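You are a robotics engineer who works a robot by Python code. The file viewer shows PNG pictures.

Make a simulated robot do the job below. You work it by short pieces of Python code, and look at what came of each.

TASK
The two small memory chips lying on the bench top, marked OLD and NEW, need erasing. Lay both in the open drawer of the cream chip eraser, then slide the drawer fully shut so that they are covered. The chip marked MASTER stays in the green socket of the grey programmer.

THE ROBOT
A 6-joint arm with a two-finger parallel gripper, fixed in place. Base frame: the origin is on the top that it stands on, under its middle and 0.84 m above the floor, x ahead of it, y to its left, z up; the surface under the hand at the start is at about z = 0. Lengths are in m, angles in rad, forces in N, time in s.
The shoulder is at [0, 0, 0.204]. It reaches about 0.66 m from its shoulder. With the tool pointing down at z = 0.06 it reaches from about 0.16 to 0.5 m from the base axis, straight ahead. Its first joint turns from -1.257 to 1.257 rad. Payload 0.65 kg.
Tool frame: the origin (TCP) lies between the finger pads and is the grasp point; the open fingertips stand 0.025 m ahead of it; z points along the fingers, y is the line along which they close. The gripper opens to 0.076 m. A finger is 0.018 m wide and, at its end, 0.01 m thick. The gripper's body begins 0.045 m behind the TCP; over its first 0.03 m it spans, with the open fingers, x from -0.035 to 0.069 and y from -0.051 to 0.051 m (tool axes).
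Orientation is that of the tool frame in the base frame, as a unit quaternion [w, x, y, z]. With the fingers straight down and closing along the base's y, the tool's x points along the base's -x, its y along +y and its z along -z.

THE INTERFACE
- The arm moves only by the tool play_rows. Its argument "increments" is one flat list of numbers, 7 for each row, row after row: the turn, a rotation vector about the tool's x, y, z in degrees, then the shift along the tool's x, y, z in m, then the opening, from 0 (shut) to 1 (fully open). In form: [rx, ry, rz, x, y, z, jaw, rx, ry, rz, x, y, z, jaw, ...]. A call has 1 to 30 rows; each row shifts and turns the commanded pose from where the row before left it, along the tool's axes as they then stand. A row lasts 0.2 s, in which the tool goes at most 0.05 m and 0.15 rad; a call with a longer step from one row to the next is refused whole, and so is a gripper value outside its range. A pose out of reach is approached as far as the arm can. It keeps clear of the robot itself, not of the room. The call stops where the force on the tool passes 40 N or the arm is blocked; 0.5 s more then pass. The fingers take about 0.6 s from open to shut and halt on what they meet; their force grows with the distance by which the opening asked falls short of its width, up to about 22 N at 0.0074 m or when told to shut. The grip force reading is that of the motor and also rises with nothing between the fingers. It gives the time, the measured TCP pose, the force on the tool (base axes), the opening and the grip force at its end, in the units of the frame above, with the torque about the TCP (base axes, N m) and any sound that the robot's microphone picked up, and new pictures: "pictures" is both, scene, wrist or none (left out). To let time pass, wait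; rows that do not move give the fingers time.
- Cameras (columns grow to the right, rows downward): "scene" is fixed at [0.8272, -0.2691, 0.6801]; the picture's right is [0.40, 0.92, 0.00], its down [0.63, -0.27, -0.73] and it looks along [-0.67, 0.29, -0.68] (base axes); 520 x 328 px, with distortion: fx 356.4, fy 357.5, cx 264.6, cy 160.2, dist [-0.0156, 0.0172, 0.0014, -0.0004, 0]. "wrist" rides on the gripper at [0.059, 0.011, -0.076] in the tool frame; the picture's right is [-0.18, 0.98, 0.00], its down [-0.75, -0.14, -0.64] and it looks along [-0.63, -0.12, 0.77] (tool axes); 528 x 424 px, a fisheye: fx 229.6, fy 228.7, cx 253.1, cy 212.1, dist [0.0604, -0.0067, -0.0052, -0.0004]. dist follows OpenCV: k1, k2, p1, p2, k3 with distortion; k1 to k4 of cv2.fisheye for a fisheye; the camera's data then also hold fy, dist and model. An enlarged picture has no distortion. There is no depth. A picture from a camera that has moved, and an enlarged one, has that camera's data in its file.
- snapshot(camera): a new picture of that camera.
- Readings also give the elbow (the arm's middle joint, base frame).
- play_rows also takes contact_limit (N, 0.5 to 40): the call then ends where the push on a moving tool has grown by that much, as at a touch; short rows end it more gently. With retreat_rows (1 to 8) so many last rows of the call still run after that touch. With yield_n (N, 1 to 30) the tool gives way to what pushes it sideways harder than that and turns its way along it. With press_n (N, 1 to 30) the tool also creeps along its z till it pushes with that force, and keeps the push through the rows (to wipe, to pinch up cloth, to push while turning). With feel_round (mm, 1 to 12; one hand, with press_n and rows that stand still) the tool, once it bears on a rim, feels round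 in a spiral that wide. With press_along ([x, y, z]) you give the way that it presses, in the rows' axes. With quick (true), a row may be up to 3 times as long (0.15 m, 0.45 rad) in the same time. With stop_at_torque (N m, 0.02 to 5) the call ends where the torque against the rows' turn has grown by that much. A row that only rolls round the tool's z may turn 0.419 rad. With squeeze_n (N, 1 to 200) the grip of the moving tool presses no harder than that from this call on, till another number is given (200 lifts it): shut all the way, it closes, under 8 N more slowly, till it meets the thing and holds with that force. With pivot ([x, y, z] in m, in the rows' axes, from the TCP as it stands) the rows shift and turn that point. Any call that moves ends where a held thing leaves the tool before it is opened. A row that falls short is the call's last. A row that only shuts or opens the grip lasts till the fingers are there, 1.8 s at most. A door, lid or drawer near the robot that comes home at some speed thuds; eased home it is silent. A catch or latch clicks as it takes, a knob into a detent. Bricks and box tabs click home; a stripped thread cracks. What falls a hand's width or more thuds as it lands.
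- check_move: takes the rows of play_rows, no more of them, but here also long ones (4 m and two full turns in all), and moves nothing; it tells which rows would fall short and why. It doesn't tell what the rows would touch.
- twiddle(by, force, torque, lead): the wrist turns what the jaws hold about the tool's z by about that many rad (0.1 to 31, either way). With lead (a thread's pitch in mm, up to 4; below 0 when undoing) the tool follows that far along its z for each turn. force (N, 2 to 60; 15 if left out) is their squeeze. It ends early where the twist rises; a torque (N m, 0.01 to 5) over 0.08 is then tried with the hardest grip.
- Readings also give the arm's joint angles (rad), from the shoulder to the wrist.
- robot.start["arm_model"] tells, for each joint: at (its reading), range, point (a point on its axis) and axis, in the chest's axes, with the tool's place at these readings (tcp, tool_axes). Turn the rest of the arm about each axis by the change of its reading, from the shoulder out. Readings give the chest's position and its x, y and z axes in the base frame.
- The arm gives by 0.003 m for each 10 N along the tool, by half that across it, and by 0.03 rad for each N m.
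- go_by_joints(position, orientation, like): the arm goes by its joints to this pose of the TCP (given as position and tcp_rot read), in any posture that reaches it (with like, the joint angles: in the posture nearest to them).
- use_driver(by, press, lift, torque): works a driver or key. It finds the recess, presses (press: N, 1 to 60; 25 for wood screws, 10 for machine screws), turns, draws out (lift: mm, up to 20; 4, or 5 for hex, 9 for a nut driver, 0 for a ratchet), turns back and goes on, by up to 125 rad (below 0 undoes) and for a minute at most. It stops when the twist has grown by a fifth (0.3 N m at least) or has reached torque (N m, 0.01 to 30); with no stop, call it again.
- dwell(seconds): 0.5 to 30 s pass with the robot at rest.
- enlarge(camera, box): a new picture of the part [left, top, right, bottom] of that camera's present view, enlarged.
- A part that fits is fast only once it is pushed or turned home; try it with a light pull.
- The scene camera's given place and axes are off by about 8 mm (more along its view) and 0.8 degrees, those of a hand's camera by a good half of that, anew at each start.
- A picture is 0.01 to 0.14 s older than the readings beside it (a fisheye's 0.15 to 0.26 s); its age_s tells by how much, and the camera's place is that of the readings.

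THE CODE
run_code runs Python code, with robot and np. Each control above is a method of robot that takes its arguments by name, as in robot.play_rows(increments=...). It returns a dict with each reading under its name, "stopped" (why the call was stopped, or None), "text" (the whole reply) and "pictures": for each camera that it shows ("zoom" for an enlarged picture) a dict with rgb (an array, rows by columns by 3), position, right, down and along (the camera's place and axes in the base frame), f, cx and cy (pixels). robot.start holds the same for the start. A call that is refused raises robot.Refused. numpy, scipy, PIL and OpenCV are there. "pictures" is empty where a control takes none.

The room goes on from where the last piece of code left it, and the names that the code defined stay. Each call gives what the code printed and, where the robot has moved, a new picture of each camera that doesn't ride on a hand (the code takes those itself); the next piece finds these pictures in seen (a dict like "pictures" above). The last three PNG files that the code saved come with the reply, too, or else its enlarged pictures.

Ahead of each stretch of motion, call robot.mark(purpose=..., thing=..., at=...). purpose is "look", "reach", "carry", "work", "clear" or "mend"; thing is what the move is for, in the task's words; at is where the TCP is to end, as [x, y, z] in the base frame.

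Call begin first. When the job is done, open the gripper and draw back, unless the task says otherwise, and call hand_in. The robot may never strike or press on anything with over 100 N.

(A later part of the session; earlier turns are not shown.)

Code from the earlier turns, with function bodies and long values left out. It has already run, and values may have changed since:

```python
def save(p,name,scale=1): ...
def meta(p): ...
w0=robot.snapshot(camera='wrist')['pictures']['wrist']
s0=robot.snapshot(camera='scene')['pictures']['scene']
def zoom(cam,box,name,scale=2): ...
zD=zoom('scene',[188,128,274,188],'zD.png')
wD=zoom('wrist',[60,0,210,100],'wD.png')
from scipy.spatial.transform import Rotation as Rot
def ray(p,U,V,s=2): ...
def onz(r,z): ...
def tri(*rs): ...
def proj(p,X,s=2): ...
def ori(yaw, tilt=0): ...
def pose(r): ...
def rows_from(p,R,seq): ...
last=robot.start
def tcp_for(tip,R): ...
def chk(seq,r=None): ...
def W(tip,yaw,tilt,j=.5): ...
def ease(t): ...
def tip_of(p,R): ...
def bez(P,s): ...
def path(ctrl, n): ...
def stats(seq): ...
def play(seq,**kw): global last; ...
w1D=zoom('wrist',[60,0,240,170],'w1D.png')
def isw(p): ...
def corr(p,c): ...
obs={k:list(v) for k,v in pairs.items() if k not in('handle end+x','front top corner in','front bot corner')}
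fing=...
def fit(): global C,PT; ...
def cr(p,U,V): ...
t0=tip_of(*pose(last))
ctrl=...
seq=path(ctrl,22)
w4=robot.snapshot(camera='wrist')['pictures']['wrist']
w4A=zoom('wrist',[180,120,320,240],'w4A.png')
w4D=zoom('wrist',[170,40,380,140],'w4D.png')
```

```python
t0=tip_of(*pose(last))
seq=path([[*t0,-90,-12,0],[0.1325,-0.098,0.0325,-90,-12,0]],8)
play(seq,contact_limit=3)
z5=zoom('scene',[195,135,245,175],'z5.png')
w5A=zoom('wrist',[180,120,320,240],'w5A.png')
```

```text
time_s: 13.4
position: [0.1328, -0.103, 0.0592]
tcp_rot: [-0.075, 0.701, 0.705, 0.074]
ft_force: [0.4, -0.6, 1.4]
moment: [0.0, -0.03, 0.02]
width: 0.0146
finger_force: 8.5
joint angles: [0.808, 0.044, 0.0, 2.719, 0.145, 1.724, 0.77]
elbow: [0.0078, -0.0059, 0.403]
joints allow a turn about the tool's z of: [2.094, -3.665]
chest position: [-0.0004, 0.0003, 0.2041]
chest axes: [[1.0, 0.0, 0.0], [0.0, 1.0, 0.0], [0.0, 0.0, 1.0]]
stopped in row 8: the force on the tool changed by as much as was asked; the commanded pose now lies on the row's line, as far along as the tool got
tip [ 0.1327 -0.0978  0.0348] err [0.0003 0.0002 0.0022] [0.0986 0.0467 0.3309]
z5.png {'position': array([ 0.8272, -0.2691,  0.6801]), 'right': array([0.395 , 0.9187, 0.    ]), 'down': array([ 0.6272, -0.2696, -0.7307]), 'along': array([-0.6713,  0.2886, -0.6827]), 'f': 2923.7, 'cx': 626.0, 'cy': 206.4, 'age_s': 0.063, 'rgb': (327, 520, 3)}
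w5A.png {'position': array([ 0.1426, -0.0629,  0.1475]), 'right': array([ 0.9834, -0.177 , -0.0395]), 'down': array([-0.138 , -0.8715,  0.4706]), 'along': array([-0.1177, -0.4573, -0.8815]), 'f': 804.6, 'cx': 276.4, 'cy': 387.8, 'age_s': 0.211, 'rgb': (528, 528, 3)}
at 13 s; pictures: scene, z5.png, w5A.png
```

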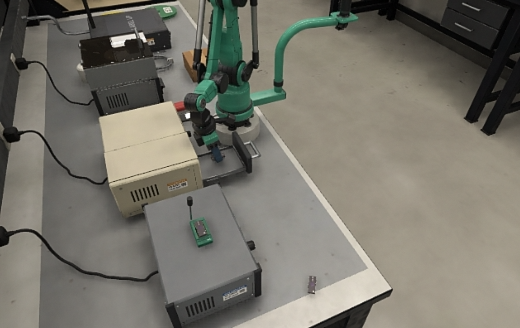

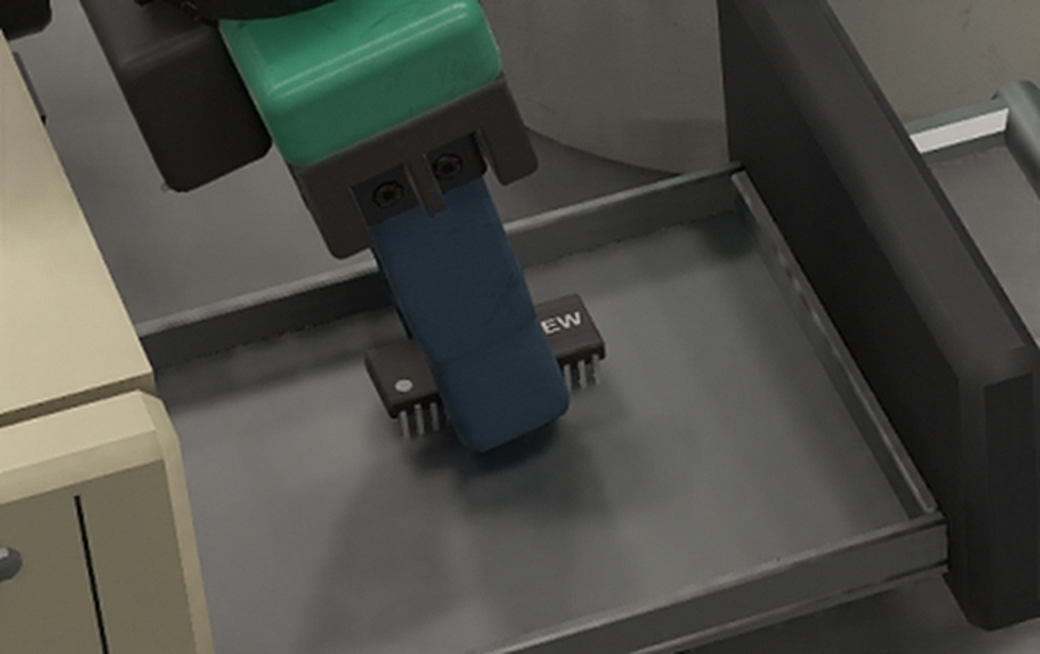

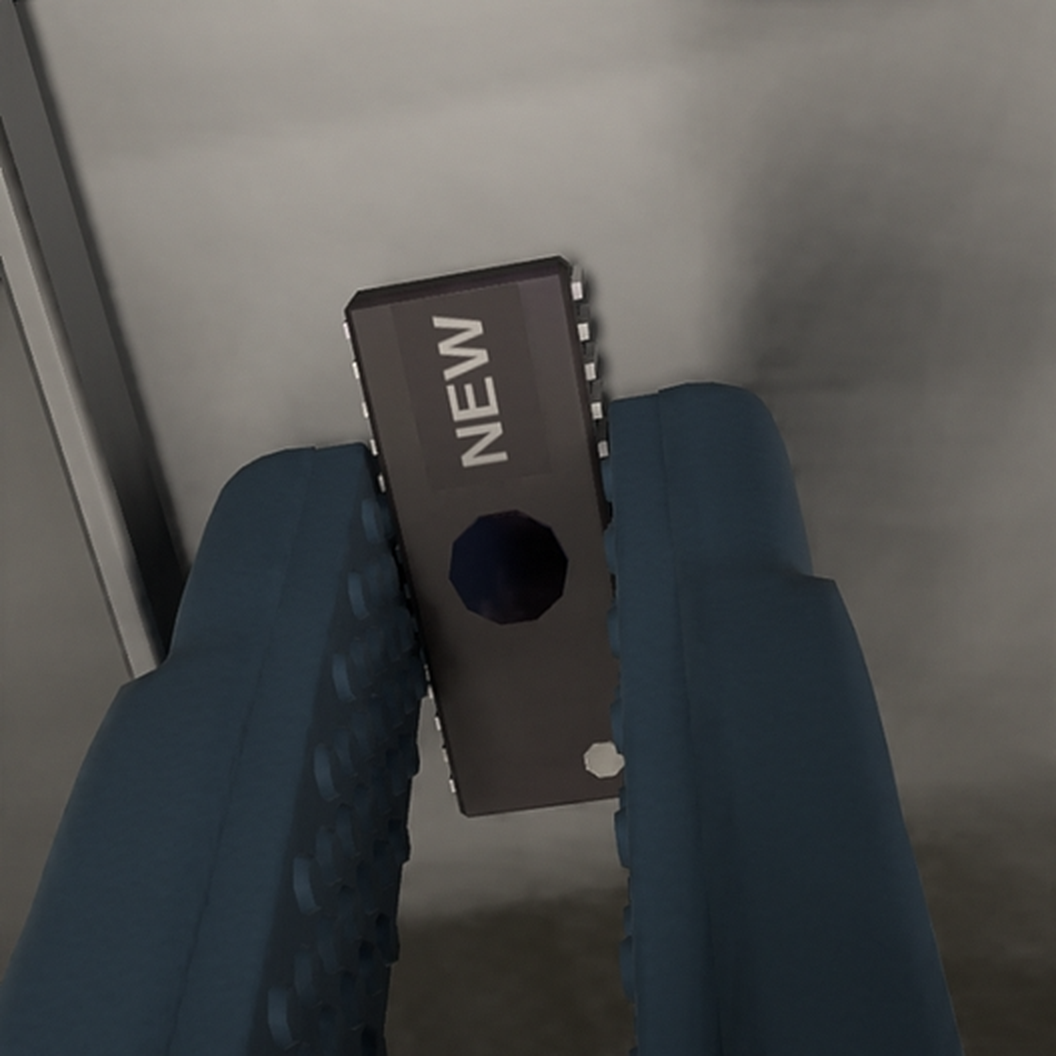

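```python
print('prog corner',onz(cr(s0,520,590),0),onz(cr(w0,274,188),0),onz(cr(w0,378,437),0))
TO=20
RO=ori(-34.3,TO); gO=np.array([0.5465,-0.036,0.0045])
hovO=gO-RO.apply([0,0,0.045])
t0=tip_of(*pose(last))
up=[t0[0],t0[1],0.075]
ctrl=[[*t0,-90,-12,.31],[t0[0],t0[1],0.085,-90,-12,.31],[0.15,-0.095,0.125,-84,-10,.31],[0.30,-0.06,0.135,-58,4,.45],[0.49,-0.018,0.10,-37,18,.45],[*hovO,-34.3,TO,.45]]
seqO=path(ctrl,22); print(stats(seqO),chk(seqO))
for s in seqO: print(tip_of(s[0],s[1]))
pre=[W([0.15,-0.095,0.125],-84,-10),W([0.3,-0.05,0.12],-60,TO)]
print(chk(pre+[W(hovO,-34.3,TO),W(gO+[0.004,0,-0.003],-34.3,TO)]))
for yaw in (-90,-100,-110):
  for y in (-0.11,-0.12,-0.13):
    print(yaw,y,chk(pre+[W([0.169,y,z],yaw,TO) for z in (0.11,0.08,0.05,0.035,0.03,0.025,0.02)])[:110])
```

```text
prog corner [ 0.5203 -0.1413  0.    ] [ 0.2818 -0.145   0.    ] [ 0.5287 -0.1458  0.    ]
max turn 0.114 rad, max step 0.044 every row is in reach
[ 0.1328 -0.0978  0.0374]
[ 0.1329 -0.0977  0.0449]
[ 0.1334 -0.0977  0.0557]
[ 0.1347 -0.0974  0.0684]
[ 0.1375 -0.0969  0.0814]
[ 0.1425 -0.0959  0.0937]
[ 0.1505 -0.0942  0.1043]
[ 0.1626 -0.0916  0.113 ]
[ 0.1796 -0.0878  0.1198]
[ 0.2022 -0.0827  0.1248]
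[ 0.2304 -0.0763  0.1277]
[ 0.264  -0.0686  0.1282]
[ 0.3024 -0.0599  0.1263]
[ 0.3445 -0.0504  0.1222]
[ 0.3876 -0.0412  0.1155]
[ 0.4279 -0.0335  0.1062]
[ 0.4626 -0.0283  0.0946]
[ 0.4903 -0.0256  0.0817]
[ 0.5105 -0.0251  0.0687]
[ 0.5239 -0.0258  0.0574]
[ 0.5314 -0.0269  0.0496]
[ 0.5338 -0.0273  0.0468]
every row is in reach
-90 -0.11 would fall short: row 9 (row 9: joint 3 at its end (1 is at the shoulder); short by 0.007 m and 0.0 rad; no cl
-90 -0.12 would fall short: row 9 (row 9: joint 3 at its end (1 is at the shoulder); short by 0.007 m and 0.0 rad; no cl
-90 -0.13 would fall short: row 9 (row 9: joint 3 at its end (1 is at the shoulder); short by 0.006 m and 0.0 rad; no cl
-100 -0.11 would fall short: row 9 (row 9: joint 3 at its end (1 is at the shoulder); short by 0.006 m and 0.0 rad; no cl
-100 -0.12 would fall short: row 9 (row 9: joint 3 at its end (1 is at the shoulder); short by 0.005 m and 0.0 rad; no cl
-100 -0.13 would fall short: row 9 (row 9: joint 3 at its end (1 is at the shoulder); short by 0.004 m and 0.0 rad; no cl
-110 -0.11 every row is in reach
-110 -0.12 every row is in reach
-110 -0.13 every row is in reach
at 13 s; pictures: scene
```

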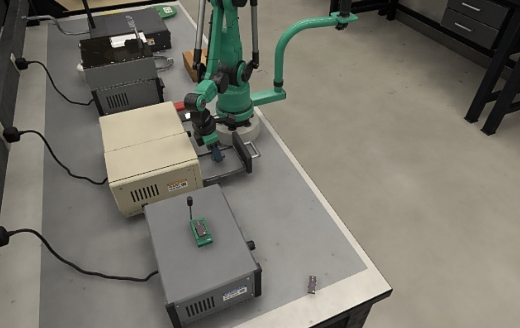

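```python
p,R=pose(last)
robot.mark(purpose='clear',thing='chip marked NEW',at=[float(x) for x in p])
play([(p,R,0.31)])
assert last['width']>0.019
robot.mark(purpose='reach',thing='chip marked OLD',at=[float(x) for x in tcp_for(gO,RO)])
play(seqO)
r6=last
w6A=zoom('wrist',[180,100,320,220],'w6A.png')
z6=zoom('scene',[188,128,274,188],'z6.png')
z6b=zoom('scene',[270,240,350,300],'z6b.png')
```

```text
time_s: 14.2
position: [0.1328, -0.103, 0.0592]
tcp_rot: [-0.075, 0.704, 0.702, 0.073]
ft_force: [0.5, 0.2, -0.3]
mean force: [0.25, 0.16, 0.19]
moment: [0.0, -0.01, -0.01]
width: 0.0237
finger_force: 0.0
joint angles: [0.81, 0.044, 0.0, 2.719, 0.147, 1.723, 0.777]
elbow: [0.0078, -0.0059, 0.403]
joints allow a turn about the tool's z of: [2.094, -3.665]
chest position: [-0.0004, 0.0003, 0.2041]
chest axes: [[1.0, 0.0, 0.0], [0.0, 1.0, 0.0], [0.0, 0.0, 1.0]]
tip [ 0.1327 -0.0978  0.0347] err [0. 0. 0.] [-0.0812  0.1316 -0.475 ]
time_s: 19.0
position: [0.5261, -0.0226, 0.0732]
tcp_rot: [0.169, 0.29, 0.941, -0.05]
ft_force: [-0.1, -0.5, -0.4]
moment: [-0.03, 0.04, 0.0]
width: 0.0348
finger_force: 0.0
joint angles: [-0.019, 1.182, 0.0, 1.836, -0.208, 1.281, 0.649]
elbow: [0.1854, 0.003, 0.2805]
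joints allow a turn about the tool's z of: [2.269, -3.665]
chest position: [-0.0004, 0.0003, 0.2041]
chest axes: [[1.0, 0.0, 0.0], [0.0, 1.0, 0.0], [0.0, 0.0, 1.0]]
tip [ 0.5333 -0.0274  0.0498] err [-0.0006 -0.0001  0.0029] [ 0.02   -0.3694  0.0828]
w6A.png {'position': array([0.4648, 0.033 , 0.1232]), 'right': array([0.6955, 0.7154, 0.0677]), 'down': array([ 0.3169, -0.3899,  0.8646]), 'along': array([ 0.6448, -0.5798, -0.4979]), 'f': 785.3, 'cx': 276.0, 'cy': 462.6, 'age_s': 0.196, 'rgb': (528, 528, 3)}
z6.png {'position': array([ 0.8272, -0.2691,  0.6801]), 'right': array([0.395 , 0.9187, 0.    ]), 'down': array([ 0.6272, -0.2696, -0.7307]), 'along': array([-0.6713,  0.2886, -0.6827]), 'f': 1949.1, 'cx': 443.7, 'cy': 175.6, 'age_s': 0.115, 'rgb': (327, 520, 3)}
z6b.png {'position': array([ 0.8272, -0.2691,  0.6801]), 'right': array([0.395 , 0.9187, 0.    ]), 'down': array([ 0.6272, -0.2696, -0.7307]), 'along': array([-0.6713,  0.2886, -0.6827]), 'f': 1946.5, 'cx': 11.6, 'cy': -434.7, 'age_s': 0.115, 'rgb': (327, 520, 3)}
at 19 s; pictures: scene, w6A.png, z6.png, z6b.png
```

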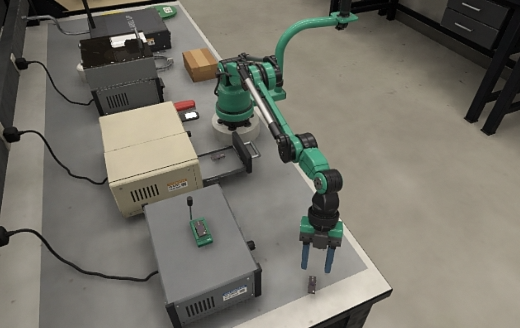

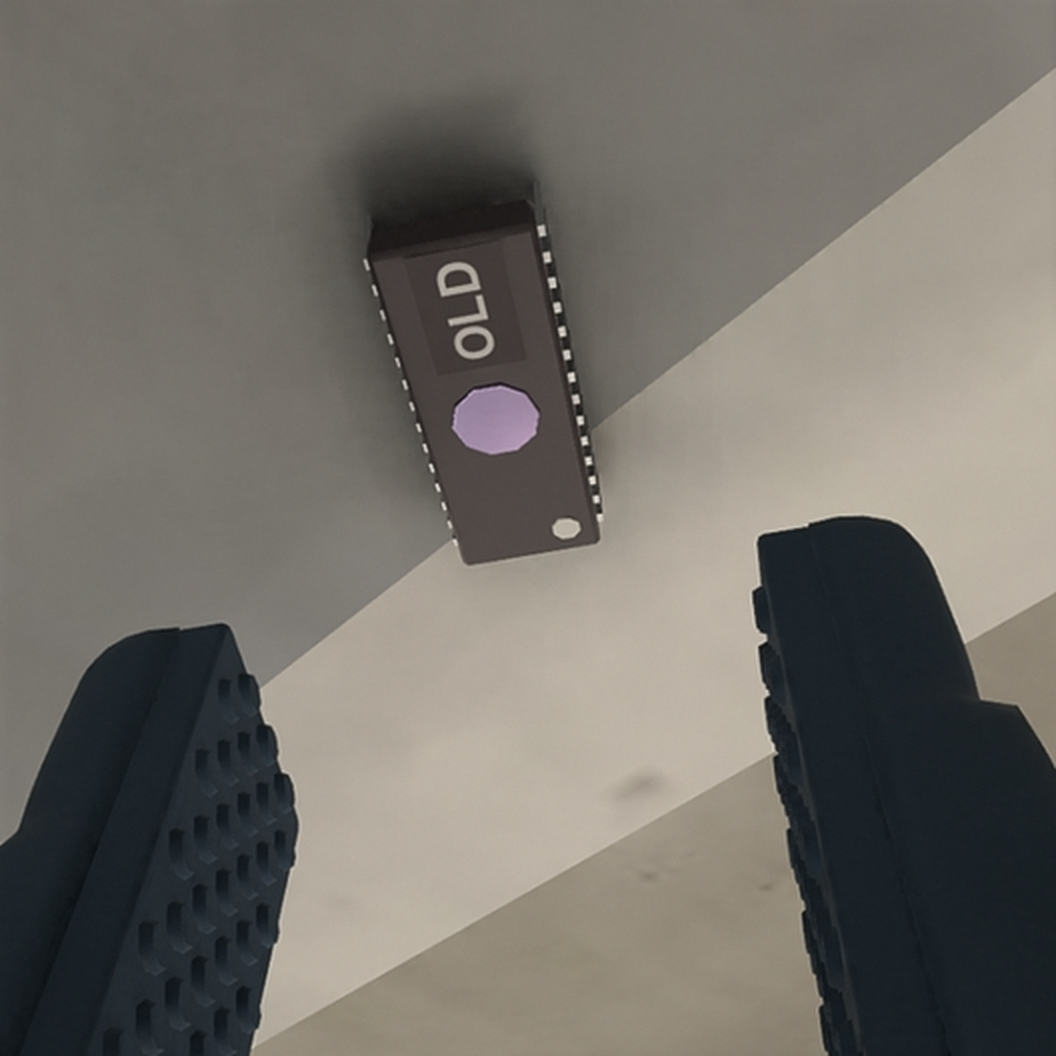

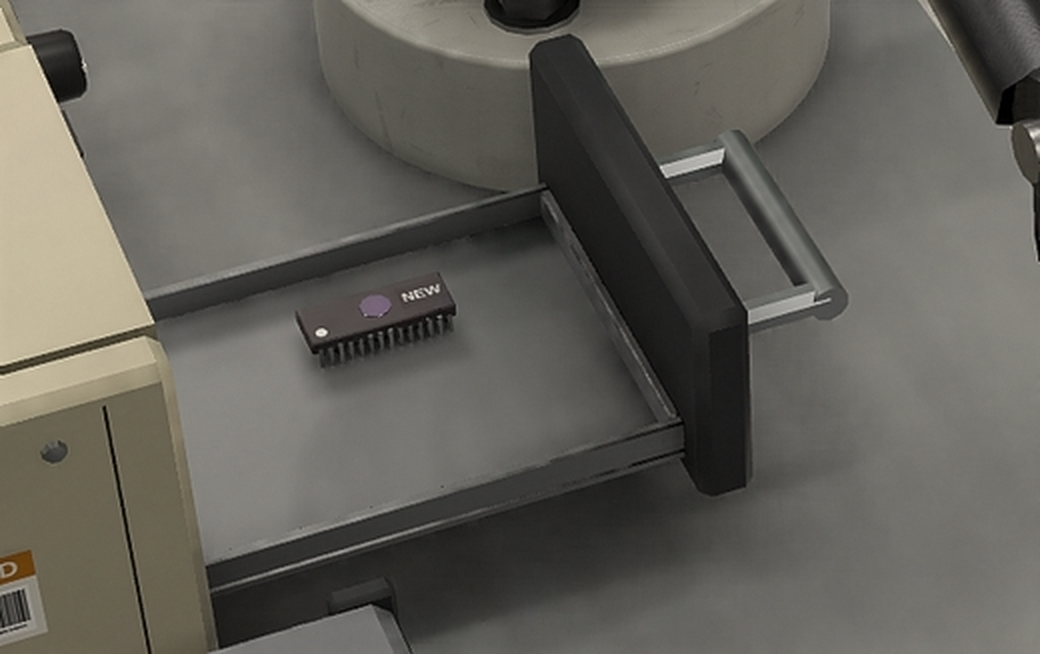

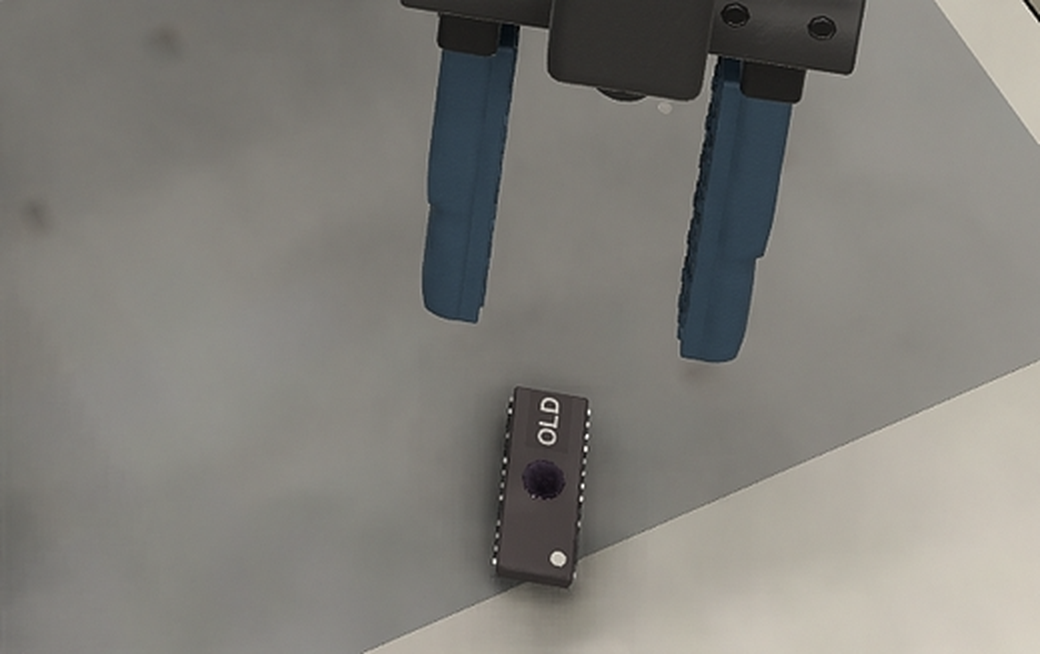

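```python
for k,uv in {'OLD win':(496,419),'OLD dot':(566,528),'OLD c1':(370,256),'OLD c2':(535,224),'OLD c3':(599,542),'OLD c4':(466,565)}.items():
    print(k,onz(cr(w6A,*uv),0.0075),PT[k]); obs[k].append((w6A,*uv))
fing+=[(z6b,r6,-1,-1,478,322),(z6b,r6,-1,1,681,357)]
fit()
print('NEW now',onz(cr(z6,375,306),0.039))
```

```text
OLD win [ 0.5441 -0.036   0.0075] [ 0.5456 -0.0353  0.0074]
OLD dot [ 0.5591 -0.0413  0.0075] [ 0.5603 -0.0405  0.0074]
OLD c1 [ 0.5246 -0.0307  0.0075] [ 0.5265 -0.0307  0.0072]
OLD c2 [ 0.5323 -0.0193  0.0075] [ 0.5341 -0.0191  0.0071]
OLD c3 [ 0.563  -0.0404  0.0075] [ 0.5647 -0.0399  0.0072]
OLD c4 [ 0.5553 -0.052   0.0075] [ 0.5569 -0.0514  0.0071]
cost 30.19363653850232 max 2.2684250379258195 [-0.0005  0.0005 -0.0095  0.0035  0.0087  0.0018  0.0041 -0.0014  0.0046  0.0008 -0.0044 -0.0078  0.0011  0.0078]
NEW win [0.2112 0.028  0.0078]
NEW dot [0.2236 0.0375 0.0079]
NEW c1 [0.1971 0.0148 0.0078]
NEW c2 [0.2309 0.0287 0.0075]
NEW c3 [0.2256 0.0412 0.0076]
OLD win [ 0.5434 -0.0355  0.0081]
OLD dot [ 0.5581 -0.0407  0.0081]
OLD c1 [ 0.5244 -0.0308  0.0078]
OLD c2 [ 0.532  -0.0194  0.0078]
OLD c3 [ 0.5624 -0.0401  0.0079]
OLD c4 [ 0.5546 -0.0515  0.0078]
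spot [0.5319 0.0061 0.0003]
eraser top [ 0.2048 -0.1657  0.1202]
screw [ 0.2201 -0.1938  0.1061]
NEW c4 [0.1919 0.0272 0.0076]
NEW now [ 0.1305 -0.0989  0.039 ]
at 19 s; pictures: none, as the robot has not moved
```

```python
gO=np.array([0.5452,-0.0367,0.0044])
t0=tip_of(*pose(last))
seq=path([[*t0,-34.3,TO,.45],[*gO,-34.3,TO,.45]],8)
robot.mark(purpose='reach',thing='chip marked OLD',at=[float(x) for x in tcp_for(gO,RO)])
play(seq,contact_limit=5)
w7A=zoom('wrist',[180,120,320,240],'w7A.png')
z7=zoom('scene',[270,240,350,300],'z7.png')
```

```text
time_s: 22.1
position: [0.5384, -0.0322, 0.0268]
tcp_rot: [0.164, 0.29, 0.941, -0.053]
ft_force: [-0.6, -0.6, 0.0]
moment: [-0.01, 0.01, 0.02]
width: 0.0348
finger_force: 0.1
joint angles: [0.0, 1.421, 0.0, 1.829, -0.206, 1.288, 0.627]
elbow: [0.1967, -0.0005, 0.2326]
joints allow a turn about the tool's z of: [2.269, -3.491]
chest position: [-0.0004, 0.0003, 0.2041]
chest axes: [[1.0, 0.0, 0.0], [0.0, 1.0, 0.0], [0.0, 0.0, 1.0]]
stopped in row 8: the force on the tool changed by as much as was asked; the commanded pose now lies on the row's line, as far along as the tool got
tip [ 0.5454 -0.0371  0.0033] err [ 0.0003 -0.0003 -0.0011] [-0.1372  0.2696 -0.0036]
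w7A.png {'position': array([0.4763, 0.023 , 0.0785]), 'right': array([0.6957, 0.716 , 0.0579]), 'down': array([ 0.3261, -0.3866,  0.8627]), 'along': array([ 0.64  , -0.5813, -0.5024]), 'f': 804.6, 'cx': 276.4, 'cy': 387.8, 'age_s': 0.202, 'rgb': (528, 528, 3)}
z7.png {'position': array([ 0.8272, -0.2691,  0.6801]), 'right': array([0.395 , 0.9187, 0.    ]), 'down': array([ 0.6272, -0.2696, -0.7307]), 'along': array([-0.6713,  0.2886, -0.6827]), 'f': 1946.5, 'cx': 11.6, 'cy': -434.7, 'age_s': 0.12, 'rgb': (327, 520, 3)}
at 22 s; pictures: scene, w7A.png, z7.png
```

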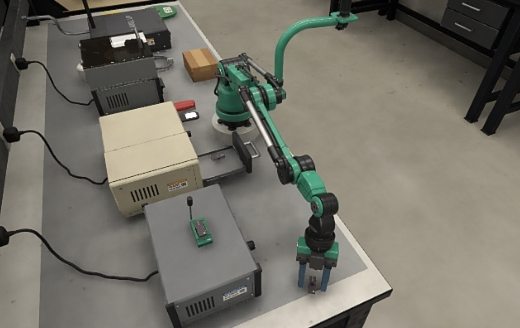

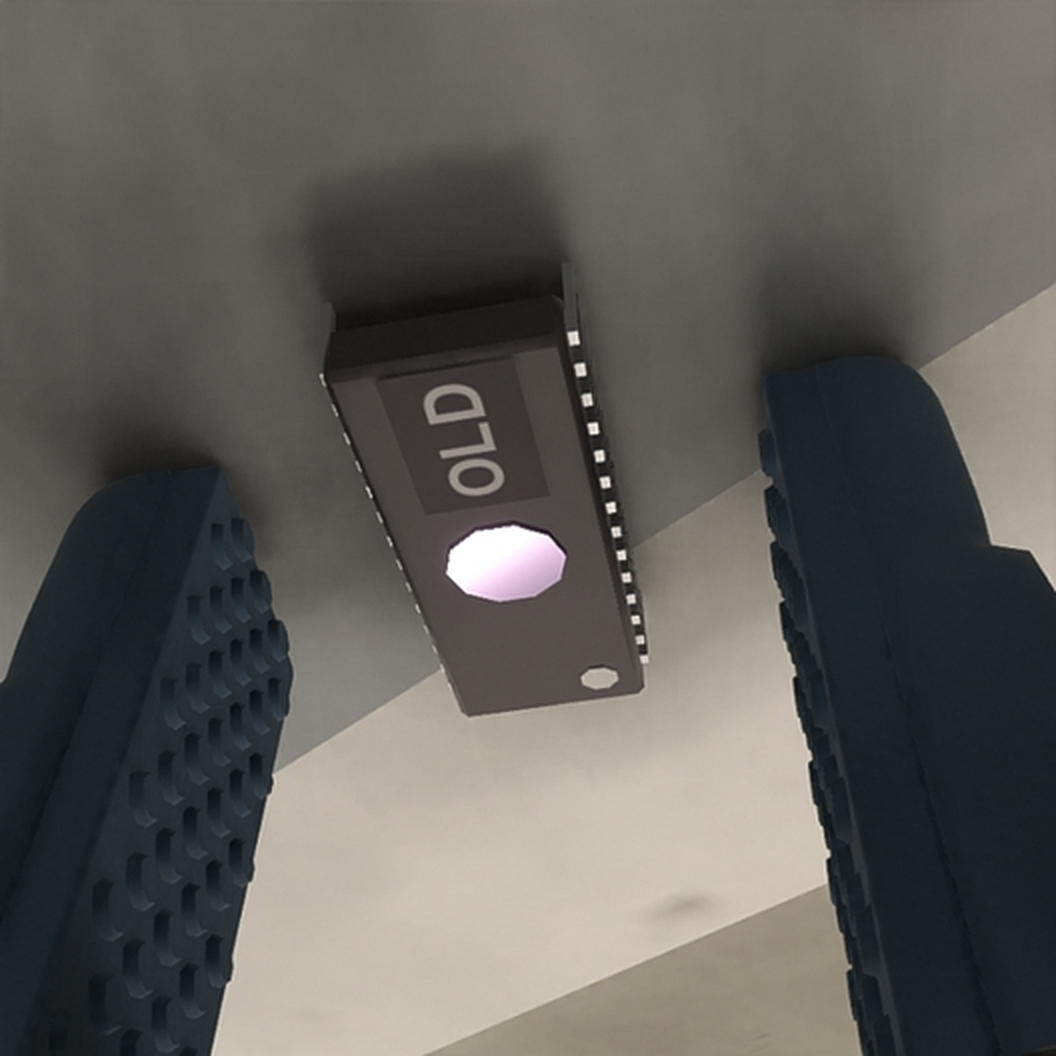

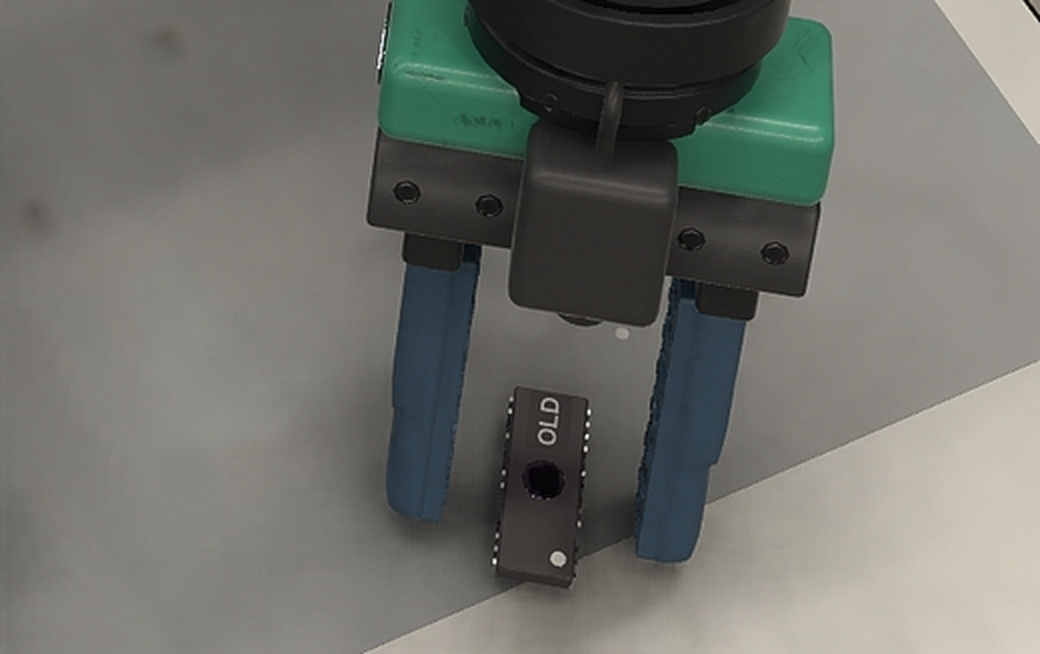

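```python
p,R=pose(last)
q=p+[0,0,0.0005]
play([(q,R,0.3),(q,R,0.0),(q,R,0.0)],squeeze_n=10)
r8=last
w8A=zoom('wrist',[180,120,320,240],'w8A.png')
t0=tip_of(*pose(last)); R=pose(last)[1]
tl=np.degrees(np.arccos(-R.apply([0,0,1])[2])); print('tilt',tl)
ctrl=[[*t0,-34.3,tl,0],[0.53,-0.034,0.05,-35,tl,0],[0.46,-0.045,0.10,-46,tl,0],[0.30,-0.08,0.115,-72,tl,0],[0.18,-0.104,0.105,-89,tl,0],[0.169,-0.104,0.060,-90,tl,0]]
seq=path(ctrl,20); print(stats(seq),chk(seq))
for s in seq: print(tip_of(s[0],s[1]))
```

```text
time_s: 23.9
position: [0.5374, -0.031, 0.0269]
tcp_rot: [0.165, 0.29, 0.941, -0.052]
ft_force: [1.0, -0.6, 0.2]
mean force: [-0.05, 0.12, -0.71]
moment: [0.01, -0.03, -0.01]
width: 0.0143
finger_force: 8.6
joint angles: [-0.002, 1.424, 0.0, 1.826, -0.206, 1.288, 0.628]
elbow: [0.1963, -0.0006, 0.2343]
joints allow a turn about the tool's z of: [2.269, -3.491]
chest position: [-0.0004, 0.0003, 0.2041]
chest axes: [[1.0, 0.0, 0.0], [0.0, 1.0, 0.0], [0.0, 0.0, 1.0]]
tip [ 0.5444 -0.0358  0.0034] err [-0.001   0.0012 -0.0004] [ 0.0746 -0.1411  0.0249]
w8A.png {'position': array([0.4771, 0.0226, 0.078 ]), 'right': array([0.6963, 0.7155, 0.058 ]), 'down': array([ 0.3274, -0.3886,  0.8613]), 'along': array([ 0.6387, -0.5806, -0.5048]), 'f': 804.6, 'cx': 276.4, 'cy': 387.8, 'age_s': 0.213, 'rgb': (528, 528, 3)}
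tilt 19.92951600910195
max turn 0.099 rad, max step 0.037 every row is in reach
[ 0.5434 -0.0357  0.0064]
[ 0.5404 -0.0355  0.0147]
[ 0.5346 -0.0355  0.0268]
[ 0.5253 -0.0361  0.0411]
[ 0.5118 -0.0377  0.0559]
[ 0.4936 -0.0404  0.0699]
[ 0.4706 -0.0443  0.0823]
[ 0.4433 -0.0496  0.0924]
[ 0.4123 -0.0558  0.1002]
[ 0.3784 -0.0629  0.1056]
[ 0.3427 -0.0705  0.1088]
[ 0.3062 -0.0782  0.11  ]
[ 0.2703 -0.0856  0.1095]
[ 0.2379 -0.0922  0.1066]
[ 0.2114 -0.0973  0.1005]
[ 0.192  -0.1009  0.0915]
[ 0.1796 -0.1029  0.0808]
[ 0.1728 -0.1038  0.0705]
[ 0.1698 -0.104   0.0629]
[ 0.169 -0.104  0.06 ]
at 24 s; pictures: scene, w8A.png
```

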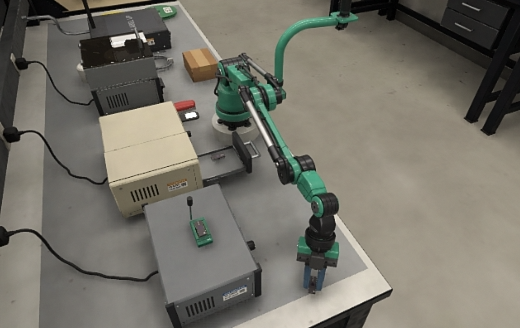

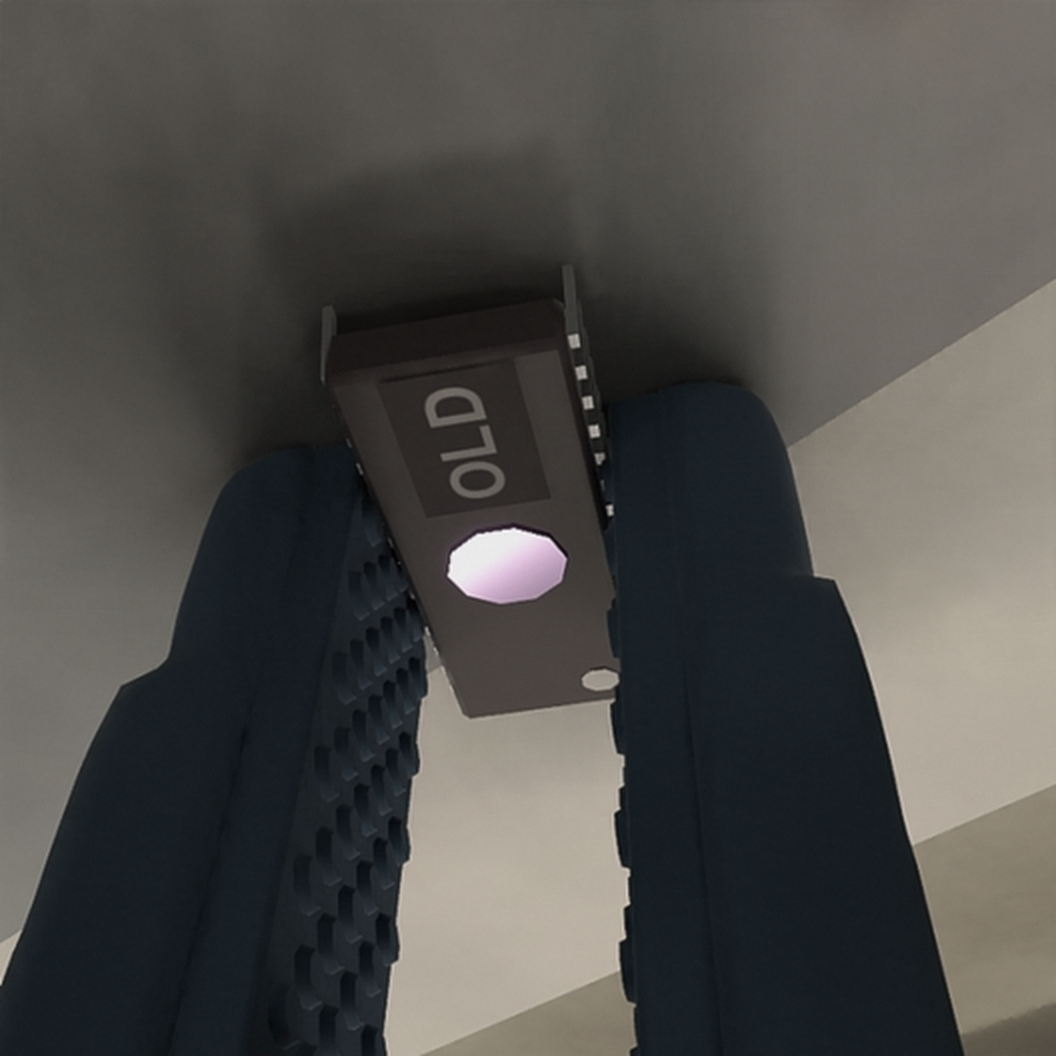

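```python
ctrl=[[*t0,-34.3,tl,0],[0.53,-0.034,0.05,-35,tl,0],[0.46,-0.043,0.10,-46,tl,0],[0.30,-0.075,0.115,-72,tl,0],[0.18,-0.101,0.105,-89,tl,0],[0.169,-0.101,0.060,-90,tl,0]]
seq=path(ctrl,20); c=chk(seq); print(stats(seq),c); assert c.startswith('every')
robot.mark(purpose='carry',thing='chip marked OLD',at=[float(x) for x in tcp_for([0.169,-0.101,0.035],ori(-90,tl))])
play(seq)
r9=last
w9=robot.snapshot(camera='wrist')['pictures']['wrist']; save(w9,'w9.png',2)
z9=zoom('scene',[175,105,295,190],'z9.png')
w9A=zoom('wrist',[160,80,340,240],'w9A.png')
```

```text
max turn 0.099 rad, max step 0.036 every row is in reach
time_s: 28.4
position: [0.1686, -0.0934, 0.0839]
tcp_rot: [0.123, 0.696, 0.697, -0.122]
ft_force: [0.0, 0.6, -0.2]
moment: [-0.01, 0.01, -0.04]
width: 0.0143
finger_force: 8.6
joint angles: [0.213, -0.251, 0.0, 2.482, -0.342, 1.497, 1.368]
elbow: [-0.0513, 0.0118, 0.3984]
joints allow a turn about the tool's z of: [1.571, -4.363]
chest position: [-0.0004, 0.0003, 0.2041]
chest axes: [[1.0, 0.0, 0.0], [0.0, 1.0, 0.0], [0.0, 0.0, 1.0]]
tip [ 0.1686 -0.1019  0.0604] err [-0.0004 -0.0009  0.0004] [-0.0207 -0.0658  0.0938]
z9.png {'position': array([ 0.8272, -0.2691,  0.6801]), 'right': array([0.395 , 0.9187, 0.    ]), 'down': array([ 0.6272, -0.2696, -0.7307]), 'along': array([-0.6713,  0.2886, -0.6827]), 'f': 1374.9, 'cx': 374.1, 'cy': 212.6, 'age_s': 0.107, 'rgb': (327, 520, 3)}
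w9A.png {'position': array([ 0.18  , -0.0117,  0.1358]), 'right': array([ 0.9833, -0.1713,  0.0625]), 'down': array([-0.1396, -0.487 ,  0.8622]), 'along': array([-0.1172, -0.8564, -0.5028]), 'f': 581.0, 'cx': 273.9, 'cy': 421.8, 'age_s': 0.222, 'rgb': (528, 528, 3)}
at 28 s; pictures: scene, w9.png, z9.png, w9A.png
```

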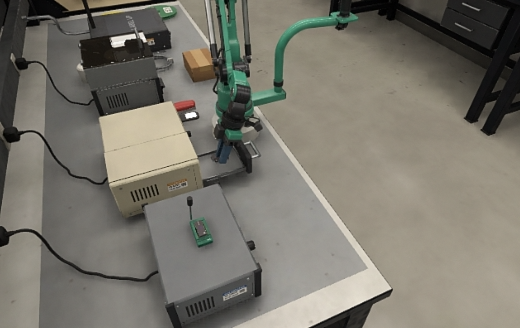

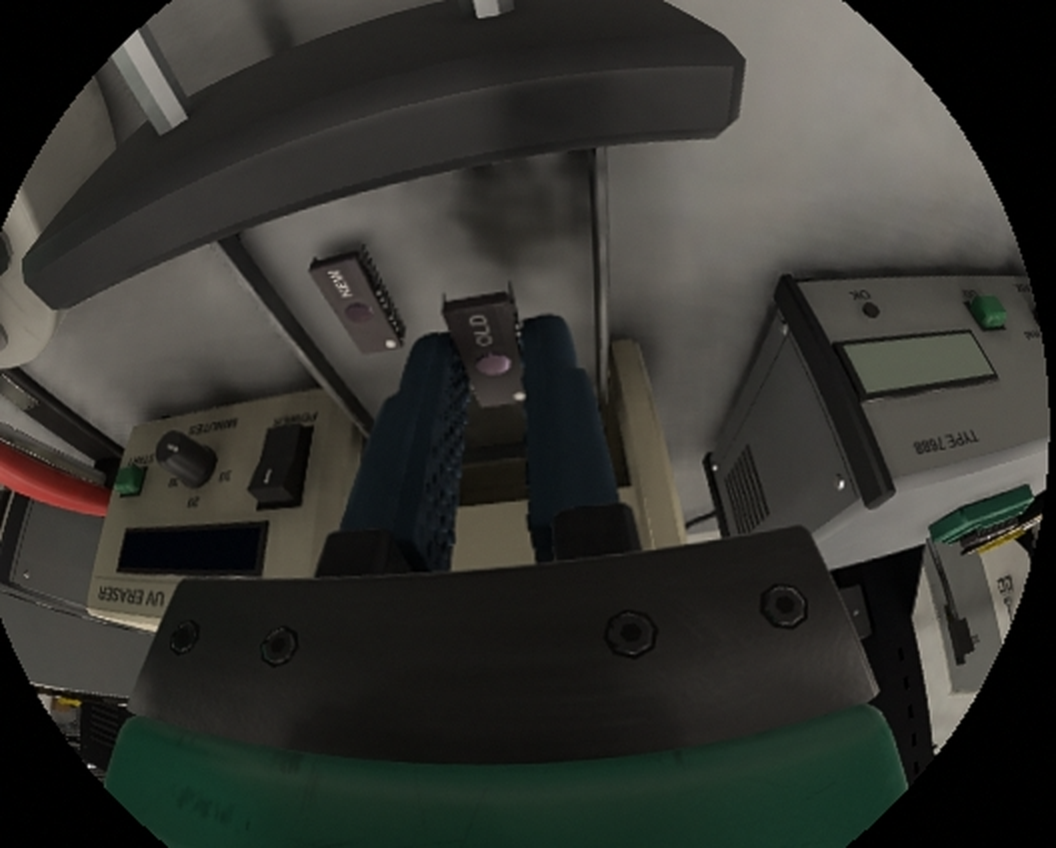

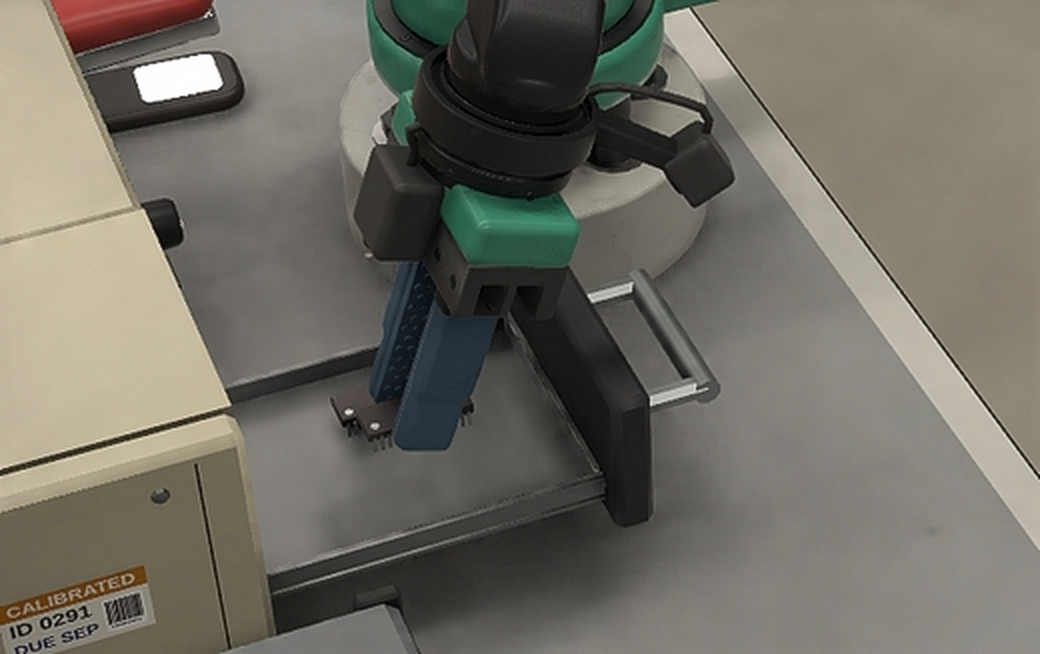

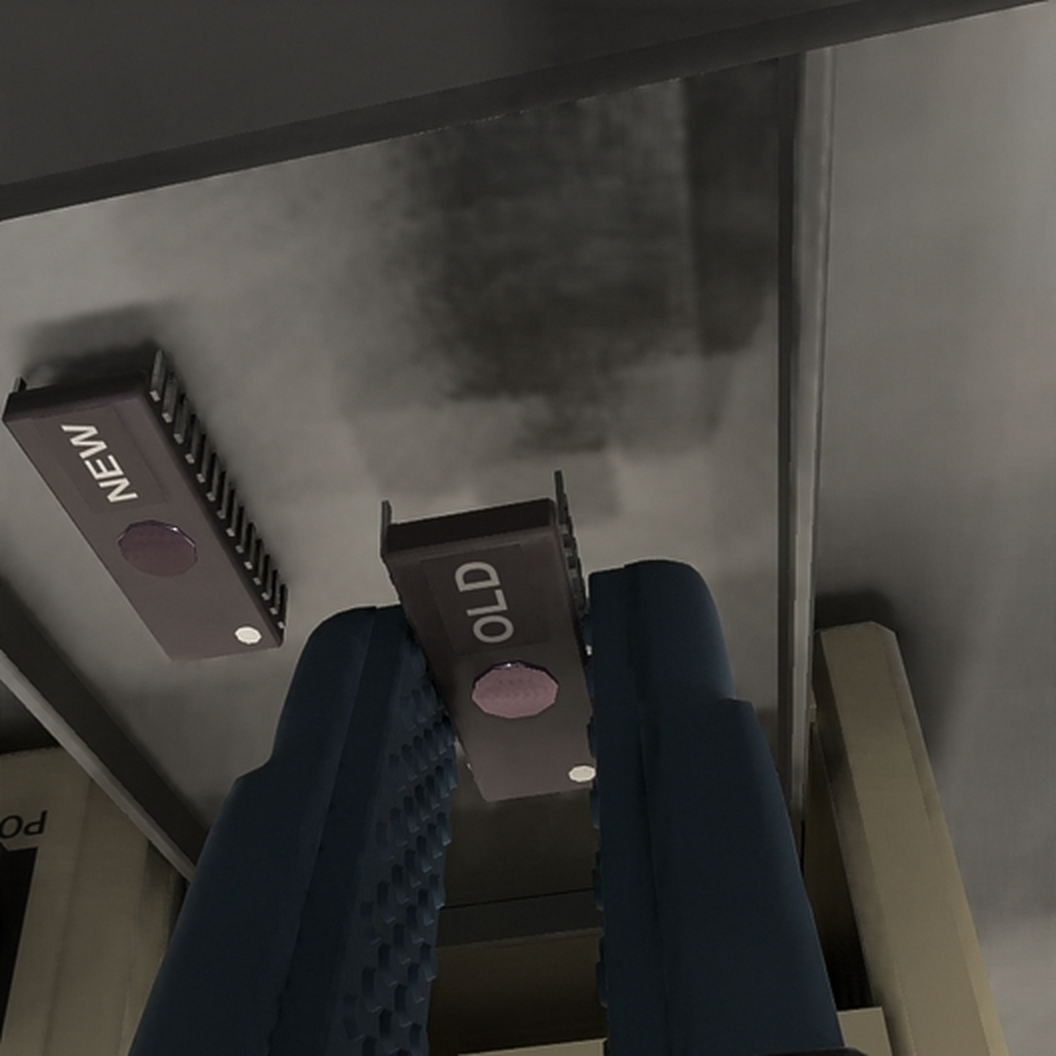

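```python
print(onz(cr(w9A,157,548),0.0395),onz(cr(w9A,778,400),0.0315))
t0=tip_of(*pose(last))
seq=path([[*t0,-90,tl,0],[0.1682,-0.1015,0.0335,-90,tl,0]],8)
play(seq,contact_limit=3)
z10=zoom('scene',[195,135,255,180],'z10.png')
w10A=zoom('wrist',[160,80,340,240],'w10A.png')
```

```text
[ 0.1311 -0.1001  0.0395] [ 0.1988 -0.1019  0.0315]
time_s: 30.6
position: [0.168, -0.0918, 0.0585]
tcp_rot: [0.123, 0.696, 0.697, -0.122]
ft_force: [-0.4, 0.3, 0.4]
moment: [-0.01, -0.01, 0.02]
width: 0.0143
finger_force: 8.8
joint angles: [0.209, 0.037, 0.0, 2.812, -0.342, 1.499, 1.37]
elbow: [0.0068, -0.0014, 0.4033]
joints allow a turn about the tool's z of: [1.571, -4.363]
chest position: [-0.0004, 0.0003, 0.2041]
chest axes: [[1.0, 0.0, 0.0], [0.0, 1.0, 0.0], [0.0, 0.0, 1.0]]
stopped in row 8: the force on the tool changed by as much as was asked; the commanded pose now lies on the row's line, as far along as the tool got
tip [ 0.168  -0.1003  0.035 ] err [-0.0002  0.0012  0.0015] [-0.0207 -0.0658  0.0938]
z10.png {'position': array([ 0.8272, -0.2691,  0.6801]), 'right': array([0.395 , 0.9187, 0.    ]), 'down': array([ 0.6272, -0.2696, -0.7307]), 'along': array([-0.6713,  0.2886, -0.6827]), 'f': 2600.0, 'cx': 549.0, 'cy': 183.5, 'age_s': 0.065, 'rgb': (327, 520, 3)}
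w10A.png {'position': array([ 0.1776, -0.0117,  0.11  ]), 'right': array([ 0.9834, -0.1703,  0.0614]), 'down': array([-0.1383, -0.4879,  0.8619]), 'along': array([-0.1169, -0.8561, -0.5033]), 'f': 581.0, 'cx': 273.9, 'cy': 421.8, 'age_s': 0.213, 'rgb': (528, 528, 3)}
at 31 s; pictures: scene, z10.png, w10A.png
```

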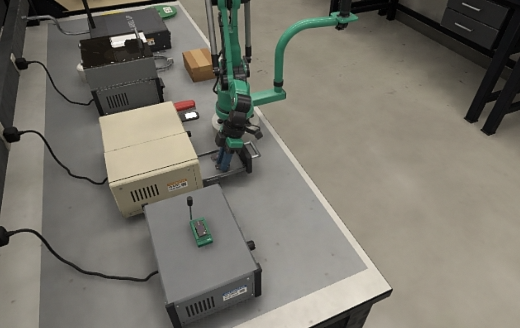

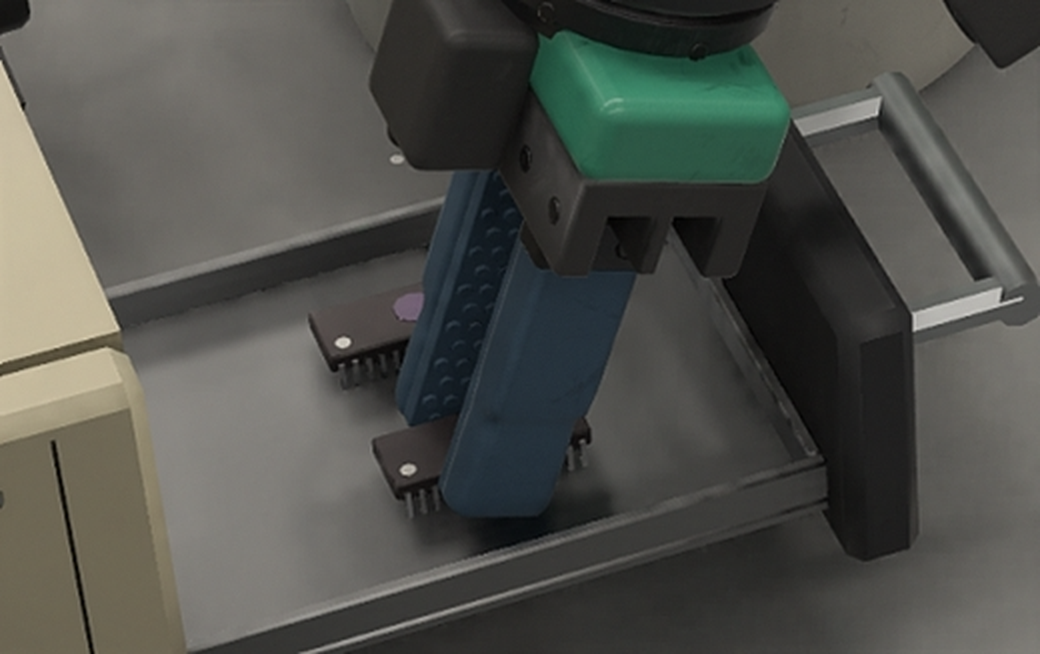

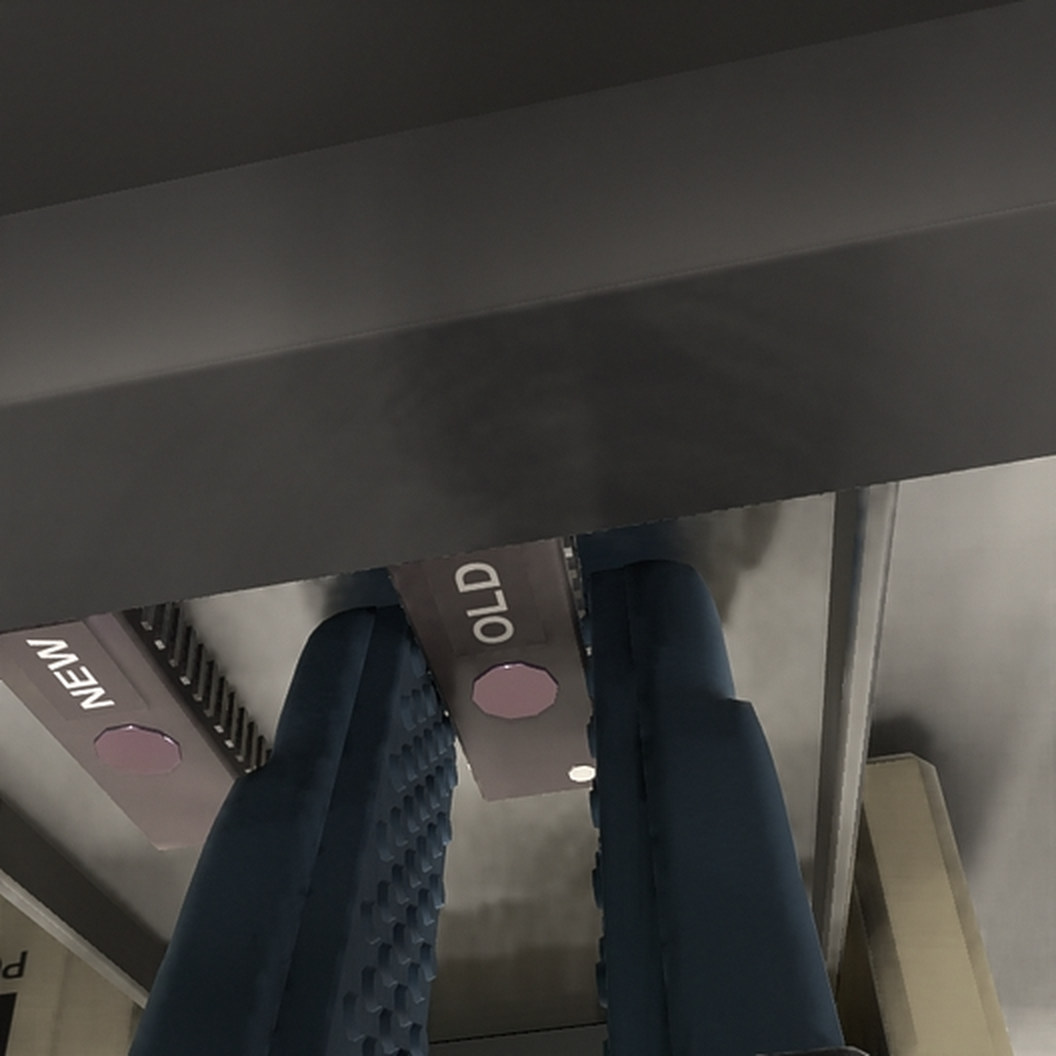

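```python
def W2(tip,yaw,tilt,lean,j):
    R=Rot.from_euler('y',lean,degrees=True)*ori(yaw,tilt); return (tcp_for(tip,R),R,float(np.clip(j,0,1)))
def path2(ctrl,n): return [W2(c[:3],*c[3:]) for c in bez(ctrl,ease(np.arange(1,n+1)/n))]
print('handle',tri(cr(zD,832,303),cr(w1D,946,815),cr(wD,1022,418)),tri(cr(zD,733,145),cr(w1D,983,205)))
print('panel inner',onz(cr(w4D,918,366),0.0395),onz(cr(w4D,90,540),0.0395))
t0=tip_of(*pose(last))
for X,lean in ((0.154,8),(0.154,12),(0.16,6)):
    ctrl=[[*t0,-90,tl,0,.31],[0.168,-0.096,0.075,-90,18,0,.31],[0.166,-0.075,0.11,-90,12,lean*.4,.31],[0.16,-0.005,0.11,-90,3,lean,0.1],[X,0.029,0.09,-90,0,lean,0.1],[X,0.028,0.035,-90,0,lean,0.1]]
    seq=path2(ctrl,15)
    print(X,lean,stats(seq),chk(seq+[W2([X,y,0.033],-90,0,lean,0.1) for y in np.linspace(0.028,-0.115,8)]))
for s in seq: print(tip_of(s[0],s[1]),s[2])
```

```text
handle (array([0.1854, 0.0003, 0.05  ]), [0.0002, 0.0, 0.0002]) (array([0.1197, 0.0006, 0.0502]), [0.0006, 0.0006])
panel inner [ 0.2007 -0.0452  0.0395] [ 0.1046 -0.0444  0.0395]
0.154 8 max turn 0.052 rad, max step 0.019 every row is in reach
0.154 12 max turn 0.058 rad, max step 0.019 every row is in reach
0.16 6 max turn 0.049 rad, max step 0.019 every row is in reach
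[ 0.168  -0.0998  0.0395] 0.3099980455892456
[ 0.168  -0.098   0.0511] 0.3098915718566804
[ 0.1677 -0.0945  0.0663] 0.3089370035199999
[ 0.1672 -0.0883  0.0815] 0.3048999363388751
[ 0.1664 -0.0789  0.094 ] 0.2935322359396433
[ 0.1652 -0.0657  0.1026] 0.26880301311999993
[ 0.1638 -0.0489  0.1074] 0.2283547984452126
[ 0.1624 -0.0301  0.1083] 0.18164520155478736
[ 0.1612 -0.0116  0.1058] 0.14119698688
[0.1605 0.0046 0.1005] 0.11646776406035665
[0.1601 0.0168 0.0903] 0.10510006366112483
[0.16   0.0241 0.0746] 0.10106299647999999
[0.16   0.0273 0.0563] 0.1001084281433196
[0.16   0.028  0.0411] 0.10000195441075446
[0.16  0.028 0.035] 0.1
at 31 s; pictures: scene
```

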